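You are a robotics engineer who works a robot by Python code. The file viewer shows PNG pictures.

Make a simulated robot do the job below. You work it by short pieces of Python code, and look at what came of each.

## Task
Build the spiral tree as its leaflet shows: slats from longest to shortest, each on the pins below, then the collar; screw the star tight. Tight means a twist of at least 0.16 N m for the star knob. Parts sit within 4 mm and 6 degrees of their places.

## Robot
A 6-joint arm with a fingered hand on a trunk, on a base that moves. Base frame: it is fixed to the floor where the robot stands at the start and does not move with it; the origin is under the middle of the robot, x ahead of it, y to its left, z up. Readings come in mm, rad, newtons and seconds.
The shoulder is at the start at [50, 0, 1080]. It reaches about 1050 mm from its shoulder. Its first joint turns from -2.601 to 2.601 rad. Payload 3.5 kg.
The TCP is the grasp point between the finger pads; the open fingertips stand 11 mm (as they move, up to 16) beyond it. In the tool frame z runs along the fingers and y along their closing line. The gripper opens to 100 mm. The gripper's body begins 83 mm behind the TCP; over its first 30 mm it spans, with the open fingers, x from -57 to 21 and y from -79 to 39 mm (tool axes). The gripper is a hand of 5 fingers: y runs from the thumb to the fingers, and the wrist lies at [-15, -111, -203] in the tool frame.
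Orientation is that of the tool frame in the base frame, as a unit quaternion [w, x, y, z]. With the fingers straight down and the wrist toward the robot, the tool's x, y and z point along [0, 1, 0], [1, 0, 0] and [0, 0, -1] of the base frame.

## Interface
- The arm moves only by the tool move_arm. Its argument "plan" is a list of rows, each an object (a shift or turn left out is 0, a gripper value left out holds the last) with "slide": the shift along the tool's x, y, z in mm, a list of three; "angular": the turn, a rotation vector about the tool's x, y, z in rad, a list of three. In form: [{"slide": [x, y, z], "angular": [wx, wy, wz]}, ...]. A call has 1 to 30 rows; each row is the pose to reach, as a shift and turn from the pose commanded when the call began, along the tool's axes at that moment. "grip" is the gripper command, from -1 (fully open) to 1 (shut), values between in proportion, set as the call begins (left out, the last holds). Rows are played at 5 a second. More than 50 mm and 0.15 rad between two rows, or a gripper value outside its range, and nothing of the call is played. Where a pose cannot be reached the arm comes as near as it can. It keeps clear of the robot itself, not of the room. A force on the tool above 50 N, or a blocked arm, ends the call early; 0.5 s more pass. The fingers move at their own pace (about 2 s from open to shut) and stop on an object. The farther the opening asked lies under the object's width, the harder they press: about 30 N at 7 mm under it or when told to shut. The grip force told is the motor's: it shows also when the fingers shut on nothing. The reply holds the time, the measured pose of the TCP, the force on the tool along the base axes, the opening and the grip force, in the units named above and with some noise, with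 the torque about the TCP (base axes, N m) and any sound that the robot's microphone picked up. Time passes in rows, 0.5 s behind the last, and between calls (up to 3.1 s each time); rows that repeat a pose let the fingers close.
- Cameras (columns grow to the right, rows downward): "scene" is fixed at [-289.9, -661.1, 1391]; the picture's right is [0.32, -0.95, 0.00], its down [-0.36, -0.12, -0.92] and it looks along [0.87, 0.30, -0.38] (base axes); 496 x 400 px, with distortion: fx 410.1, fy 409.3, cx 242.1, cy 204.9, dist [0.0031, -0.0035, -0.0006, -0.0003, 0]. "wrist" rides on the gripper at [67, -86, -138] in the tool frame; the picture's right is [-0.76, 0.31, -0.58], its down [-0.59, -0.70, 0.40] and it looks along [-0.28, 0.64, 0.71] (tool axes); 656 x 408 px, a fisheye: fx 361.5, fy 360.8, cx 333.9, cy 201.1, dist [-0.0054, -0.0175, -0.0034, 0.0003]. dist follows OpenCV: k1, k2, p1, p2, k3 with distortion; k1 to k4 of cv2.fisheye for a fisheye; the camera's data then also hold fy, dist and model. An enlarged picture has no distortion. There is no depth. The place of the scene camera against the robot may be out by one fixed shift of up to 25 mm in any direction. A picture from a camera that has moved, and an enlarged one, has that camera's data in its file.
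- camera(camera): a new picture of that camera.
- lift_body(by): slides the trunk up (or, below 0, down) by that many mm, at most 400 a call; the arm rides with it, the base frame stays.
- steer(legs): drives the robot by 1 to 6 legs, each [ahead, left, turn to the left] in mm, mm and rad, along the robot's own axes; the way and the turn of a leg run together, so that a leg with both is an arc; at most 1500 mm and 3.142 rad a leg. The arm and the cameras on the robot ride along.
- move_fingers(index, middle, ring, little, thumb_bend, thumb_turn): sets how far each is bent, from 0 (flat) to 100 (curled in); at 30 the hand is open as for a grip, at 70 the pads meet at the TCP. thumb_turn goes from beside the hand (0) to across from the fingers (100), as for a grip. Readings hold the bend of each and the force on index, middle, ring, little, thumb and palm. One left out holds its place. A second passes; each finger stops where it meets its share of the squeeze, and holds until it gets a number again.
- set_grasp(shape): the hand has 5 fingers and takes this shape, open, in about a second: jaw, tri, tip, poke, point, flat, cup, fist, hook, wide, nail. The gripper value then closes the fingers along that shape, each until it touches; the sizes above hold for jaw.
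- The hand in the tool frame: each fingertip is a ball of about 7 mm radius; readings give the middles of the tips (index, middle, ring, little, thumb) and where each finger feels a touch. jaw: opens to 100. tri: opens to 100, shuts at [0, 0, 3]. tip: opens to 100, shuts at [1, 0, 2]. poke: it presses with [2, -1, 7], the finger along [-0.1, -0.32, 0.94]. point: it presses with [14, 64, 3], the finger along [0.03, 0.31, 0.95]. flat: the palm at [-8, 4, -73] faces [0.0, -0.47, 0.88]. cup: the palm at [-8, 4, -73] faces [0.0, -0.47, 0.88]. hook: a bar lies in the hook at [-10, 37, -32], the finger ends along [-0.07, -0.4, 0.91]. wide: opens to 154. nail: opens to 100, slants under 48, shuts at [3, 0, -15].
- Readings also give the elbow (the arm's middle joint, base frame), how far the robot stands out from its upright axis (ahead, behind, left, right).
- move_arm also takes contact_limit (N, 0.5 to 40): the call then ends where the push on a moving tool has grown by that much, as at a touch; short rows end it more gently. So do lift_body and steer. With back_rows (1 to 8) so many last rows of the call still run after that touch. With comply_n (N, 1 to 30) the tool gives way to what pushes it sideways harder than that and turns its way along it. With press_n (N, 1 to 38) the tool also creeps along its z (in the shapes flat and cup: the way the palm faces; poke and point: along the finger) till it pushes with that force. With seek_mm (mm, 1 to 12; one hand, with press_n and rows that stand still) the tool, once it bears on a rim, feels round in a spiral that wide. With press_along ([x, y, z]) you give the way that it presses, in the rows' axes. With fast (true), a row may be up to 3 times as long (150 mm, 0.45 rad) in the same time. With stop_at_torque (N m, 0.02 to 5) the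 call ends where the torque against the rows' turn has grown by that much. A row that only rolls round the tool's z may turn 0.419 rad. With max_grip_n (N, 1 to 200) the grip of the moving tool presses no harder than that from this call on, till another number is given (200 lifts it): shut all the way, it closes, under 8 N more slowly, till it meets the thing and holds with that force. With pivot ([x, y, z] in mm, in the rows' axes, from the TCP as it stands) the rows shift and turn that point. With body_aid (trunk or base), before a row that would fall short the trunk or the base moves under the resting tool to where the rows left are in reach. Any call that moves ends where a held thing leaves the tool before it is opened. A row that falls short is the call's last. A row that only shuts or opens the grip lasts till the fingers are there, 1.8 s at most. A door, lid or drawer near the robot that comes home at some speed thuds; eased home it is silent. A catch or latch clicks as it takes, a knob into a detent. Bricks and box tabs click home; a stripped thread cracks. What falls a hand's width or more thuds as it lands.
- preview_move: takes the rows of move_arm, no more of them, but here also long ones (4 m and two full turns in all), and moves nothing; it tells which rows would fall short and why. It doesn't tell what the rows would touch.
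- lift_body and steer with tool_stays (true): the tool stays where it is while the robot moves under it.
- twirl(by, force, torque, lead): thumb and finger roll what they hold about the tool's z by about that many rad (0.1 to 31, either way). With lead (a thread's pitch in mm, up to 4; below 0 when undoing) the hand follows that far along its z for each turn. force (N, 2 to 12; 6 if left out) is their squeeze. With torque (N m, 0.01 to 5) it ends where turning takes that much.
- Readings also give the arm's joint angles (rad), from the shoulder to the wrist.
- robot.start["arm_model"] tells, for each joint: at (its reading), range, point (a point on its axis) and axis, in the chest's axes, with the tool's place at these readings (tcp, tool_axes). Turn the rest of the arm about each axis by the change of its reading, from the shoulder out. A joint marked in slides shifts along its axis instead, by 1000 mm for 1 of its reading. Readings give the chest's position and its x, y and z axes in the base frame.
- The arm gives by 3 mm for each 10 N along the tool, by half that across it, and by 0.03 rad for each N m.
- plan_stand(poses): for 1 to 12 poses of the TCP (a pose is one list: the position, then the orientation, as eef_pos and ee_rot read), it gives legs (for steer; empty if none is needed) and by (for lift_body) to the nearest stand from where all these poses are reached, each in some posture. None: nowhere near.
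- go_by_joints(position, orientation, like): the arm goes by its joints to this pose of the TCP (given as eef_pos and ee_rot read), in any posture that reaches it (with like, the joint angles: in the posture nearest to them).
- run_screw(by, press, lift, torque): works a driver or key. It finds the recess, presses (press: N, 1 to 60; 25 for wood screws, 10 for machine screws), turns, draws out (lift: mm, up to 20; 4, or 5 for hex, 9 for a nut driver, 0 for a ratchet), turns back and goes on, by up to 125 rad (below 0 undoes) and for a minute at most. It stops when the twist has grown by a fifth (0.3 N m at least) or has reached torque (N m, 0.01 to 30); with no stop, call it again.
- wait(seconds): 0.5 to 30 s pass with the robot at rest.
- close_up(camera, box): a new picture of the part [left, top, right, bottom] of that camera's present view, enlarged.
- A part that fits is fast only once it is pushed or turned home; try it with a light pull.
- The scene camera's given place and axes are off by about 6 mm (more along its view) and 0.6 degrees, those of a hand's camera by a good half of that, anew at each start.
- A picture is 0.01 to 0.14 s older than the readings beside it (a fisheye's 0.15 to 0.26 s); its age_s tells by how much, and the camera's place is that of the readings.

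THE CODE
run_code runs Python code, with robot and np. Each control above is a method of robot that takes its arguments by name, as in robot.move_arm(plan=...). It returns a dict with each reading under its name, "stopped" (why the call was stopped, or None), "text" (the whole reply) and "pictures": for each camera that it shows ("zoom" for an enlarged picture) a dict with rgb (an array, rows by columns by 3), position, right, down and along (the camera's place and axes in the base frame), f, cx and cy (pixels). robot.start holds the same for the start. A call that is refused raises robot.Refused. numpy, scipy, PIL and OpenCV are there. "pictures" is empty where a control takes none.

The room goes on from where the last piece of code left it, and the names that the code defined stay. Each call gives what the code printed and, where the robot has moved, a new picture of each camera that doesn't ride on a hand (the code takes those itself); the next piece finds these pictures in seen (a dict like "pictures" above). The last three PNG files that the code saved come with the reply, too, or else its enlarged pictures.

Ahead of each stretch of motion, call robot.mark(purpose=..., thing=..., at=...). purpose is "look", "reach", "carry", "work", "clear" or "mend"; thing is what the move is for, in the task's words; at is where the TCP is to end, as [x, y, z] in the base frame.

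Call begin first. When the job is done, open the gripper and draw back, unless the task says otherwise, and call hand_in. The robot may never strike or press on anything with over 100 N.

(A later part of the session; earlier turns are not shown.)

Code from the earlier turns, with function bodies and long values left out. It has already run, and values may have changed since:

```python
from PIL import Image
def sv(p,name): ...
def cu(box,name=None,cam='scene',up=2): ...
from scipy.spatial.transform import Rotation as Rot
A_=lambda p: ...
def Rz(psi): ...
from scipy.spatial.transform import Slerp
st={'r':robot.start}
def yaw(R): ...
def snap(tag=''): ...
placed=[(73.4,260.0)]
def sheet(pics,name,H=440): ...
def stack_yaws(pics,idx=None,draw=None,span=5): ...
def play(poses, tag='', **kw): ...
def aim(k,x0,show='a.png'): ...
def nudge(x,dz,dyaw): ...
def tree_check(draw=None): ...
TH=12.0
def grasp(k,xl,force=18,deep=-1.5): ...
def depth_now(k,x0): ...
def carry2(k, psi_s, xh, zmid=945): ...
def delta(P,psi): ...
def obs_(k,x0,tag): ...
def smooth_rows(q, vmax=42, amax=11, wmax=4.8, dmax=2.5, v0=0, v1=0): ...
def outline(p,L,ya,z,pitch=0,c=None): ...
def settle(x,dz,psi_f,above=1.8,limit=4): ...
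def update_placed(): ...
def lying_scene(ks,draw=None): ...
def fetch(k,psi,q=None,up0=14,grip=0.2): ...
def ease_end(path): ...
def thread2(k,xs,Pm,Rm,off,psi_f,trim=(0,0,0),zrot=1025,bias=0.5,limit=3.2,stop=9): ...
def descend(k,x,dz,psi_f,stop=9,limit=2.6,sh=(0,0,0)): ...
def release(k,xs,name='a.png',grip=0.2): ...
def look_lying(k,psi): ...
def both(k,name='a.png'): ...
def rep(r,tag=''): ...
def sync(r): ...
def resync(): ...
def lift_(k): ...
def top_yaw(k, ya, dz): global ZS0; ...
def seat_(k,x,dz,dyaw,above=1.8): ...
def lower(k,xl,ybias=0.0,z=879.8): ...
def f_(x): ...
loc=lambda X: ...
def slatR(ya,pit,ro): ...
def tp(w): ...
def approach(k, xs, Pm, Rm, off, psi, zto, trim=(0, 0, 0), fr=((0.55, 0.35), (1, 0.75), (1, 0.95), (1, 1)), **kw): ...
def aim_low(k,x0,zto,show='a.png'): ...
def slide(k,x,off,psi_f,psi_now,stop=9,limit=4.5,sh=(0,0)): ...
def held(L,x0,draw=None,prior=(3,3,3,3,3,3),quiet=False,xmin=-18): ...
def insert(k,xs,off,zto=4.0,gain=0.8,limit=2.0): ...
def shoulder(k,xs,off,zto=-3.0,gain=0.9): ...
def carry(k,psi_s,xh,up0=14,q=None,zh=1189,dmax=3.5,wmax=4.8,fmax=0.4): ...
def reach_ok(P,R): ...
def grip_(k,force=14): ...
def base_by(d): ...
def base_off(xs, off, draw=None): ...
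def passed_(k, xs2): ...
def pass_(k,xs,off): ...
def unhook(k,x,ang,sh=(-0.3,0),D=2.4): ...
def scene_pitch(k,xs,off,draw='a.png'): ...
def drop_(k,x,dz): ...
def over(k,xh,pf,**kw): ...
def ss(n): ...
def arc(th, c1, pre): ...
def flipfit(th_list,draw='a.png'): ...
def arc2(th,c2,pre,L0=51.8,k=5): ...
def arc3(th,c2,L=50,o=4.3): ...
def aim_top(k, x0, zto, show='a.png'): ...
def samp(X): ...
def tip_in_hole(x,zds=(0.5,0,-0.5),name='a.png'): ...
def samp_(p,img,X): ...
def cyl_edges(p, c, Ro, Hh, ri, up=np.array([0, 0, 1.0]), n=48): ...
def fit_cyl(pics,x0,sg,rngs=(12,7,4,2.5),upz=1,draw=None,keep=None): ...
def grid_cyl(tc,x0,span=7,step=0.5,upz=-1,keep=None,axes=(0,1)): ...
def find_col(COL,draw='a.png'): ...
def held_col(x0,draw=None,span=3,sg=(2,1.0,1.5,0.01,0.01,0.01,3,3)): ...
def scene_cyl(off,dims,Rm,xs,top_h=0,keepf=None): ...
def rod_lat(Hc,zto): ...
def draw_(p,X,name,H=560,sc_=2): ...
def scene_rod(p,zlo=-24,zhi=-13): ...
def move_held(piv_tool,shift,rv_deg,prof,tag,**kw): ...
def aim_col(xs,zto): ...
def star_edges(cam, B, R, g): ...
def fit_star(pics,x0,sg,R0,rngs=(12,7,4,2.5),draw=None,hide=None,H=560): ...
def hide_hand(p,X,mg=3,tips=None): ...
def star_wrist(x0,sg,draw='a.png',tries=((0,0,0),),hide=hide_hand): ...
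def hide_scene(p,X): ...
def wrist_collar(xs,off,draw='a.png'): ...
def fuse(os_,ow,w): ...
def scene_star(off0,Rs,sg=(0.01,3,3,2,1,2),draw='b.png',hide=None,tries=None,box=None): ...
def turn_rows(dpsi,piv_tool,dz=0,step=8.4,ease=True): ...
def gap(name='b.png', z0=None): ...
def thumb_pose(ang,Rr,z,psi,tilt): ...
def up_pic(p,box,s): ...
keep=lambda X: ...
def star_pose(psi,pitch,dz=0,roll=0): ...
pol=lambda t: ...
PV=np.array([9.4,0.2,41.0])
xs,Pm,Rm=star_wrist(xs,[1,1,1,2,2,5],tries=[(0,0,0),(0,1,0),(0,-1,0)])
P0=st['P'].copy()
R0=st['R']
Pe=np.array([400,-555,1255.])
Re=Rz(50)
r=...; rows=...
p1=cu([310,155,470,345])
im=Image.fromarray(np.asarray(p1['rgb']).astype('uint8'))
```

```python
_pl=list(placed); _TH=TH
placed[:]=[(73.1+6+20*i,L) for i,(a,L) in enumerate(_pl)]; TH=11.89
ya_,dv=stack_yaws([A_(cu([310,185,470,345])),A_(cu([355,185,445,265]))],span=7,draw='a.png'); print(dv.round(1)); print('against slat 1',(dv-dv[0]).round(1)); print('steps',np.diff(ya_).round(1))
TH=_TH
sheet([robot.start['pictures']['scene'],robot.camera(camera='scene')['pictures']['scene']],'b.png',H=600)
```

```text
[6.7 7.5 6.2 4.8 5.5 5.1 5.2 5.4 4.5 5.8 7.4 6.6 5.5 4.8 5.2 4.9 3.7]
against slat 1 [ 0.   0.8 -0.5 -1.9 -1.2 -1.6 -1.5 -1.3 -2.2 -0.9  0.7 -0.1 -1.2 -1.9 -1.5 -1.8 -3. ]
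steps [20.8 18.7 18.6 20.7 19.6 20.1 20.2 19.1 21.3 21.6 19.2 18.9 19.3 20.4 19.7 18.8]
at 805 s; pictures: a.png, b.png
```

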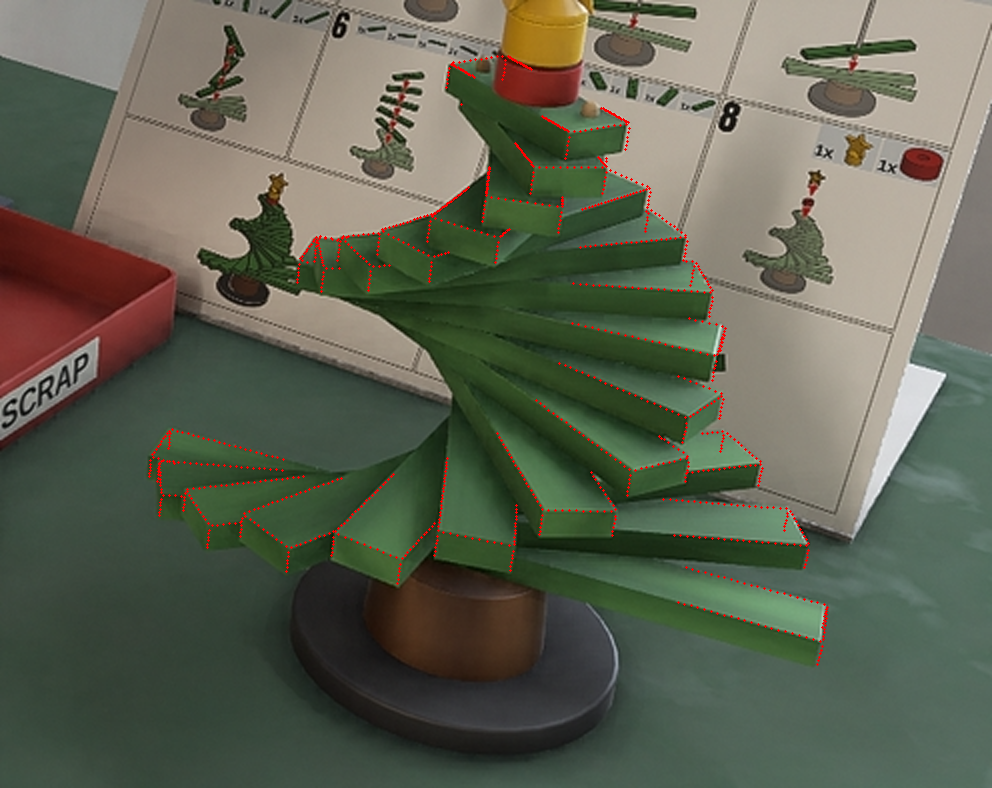

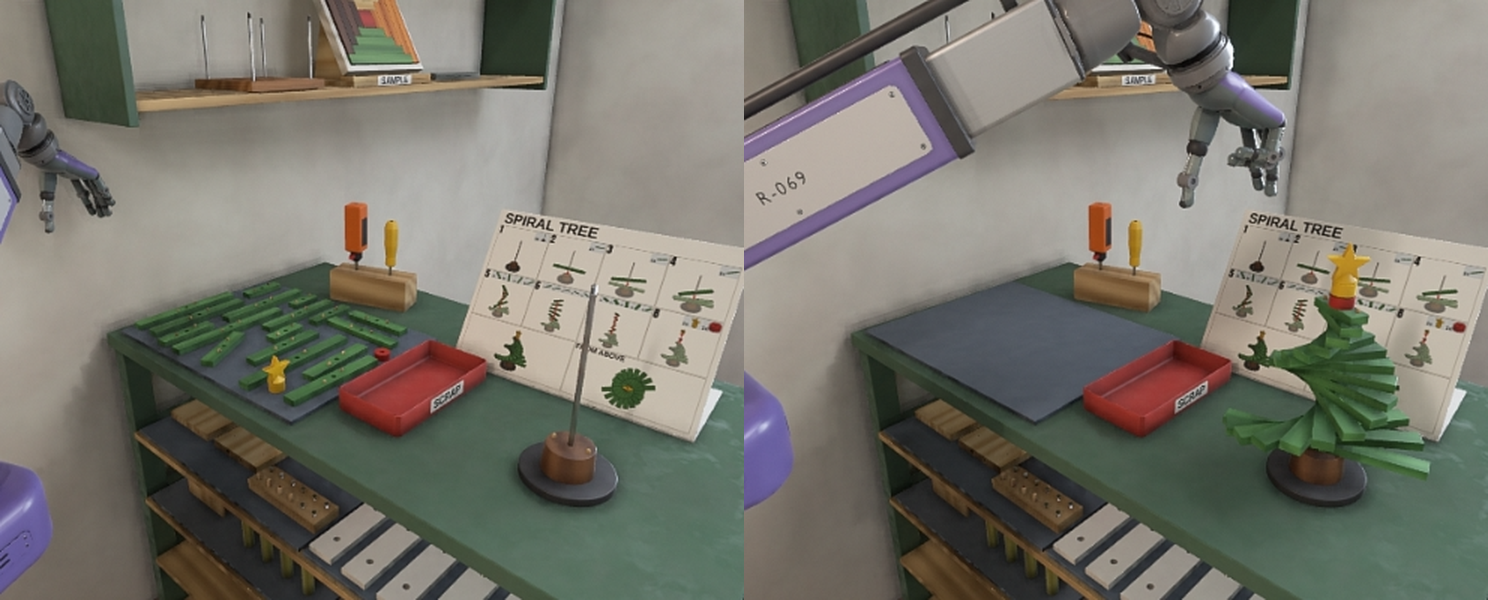

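Request:
hand_in()

```text
Handed in.
```

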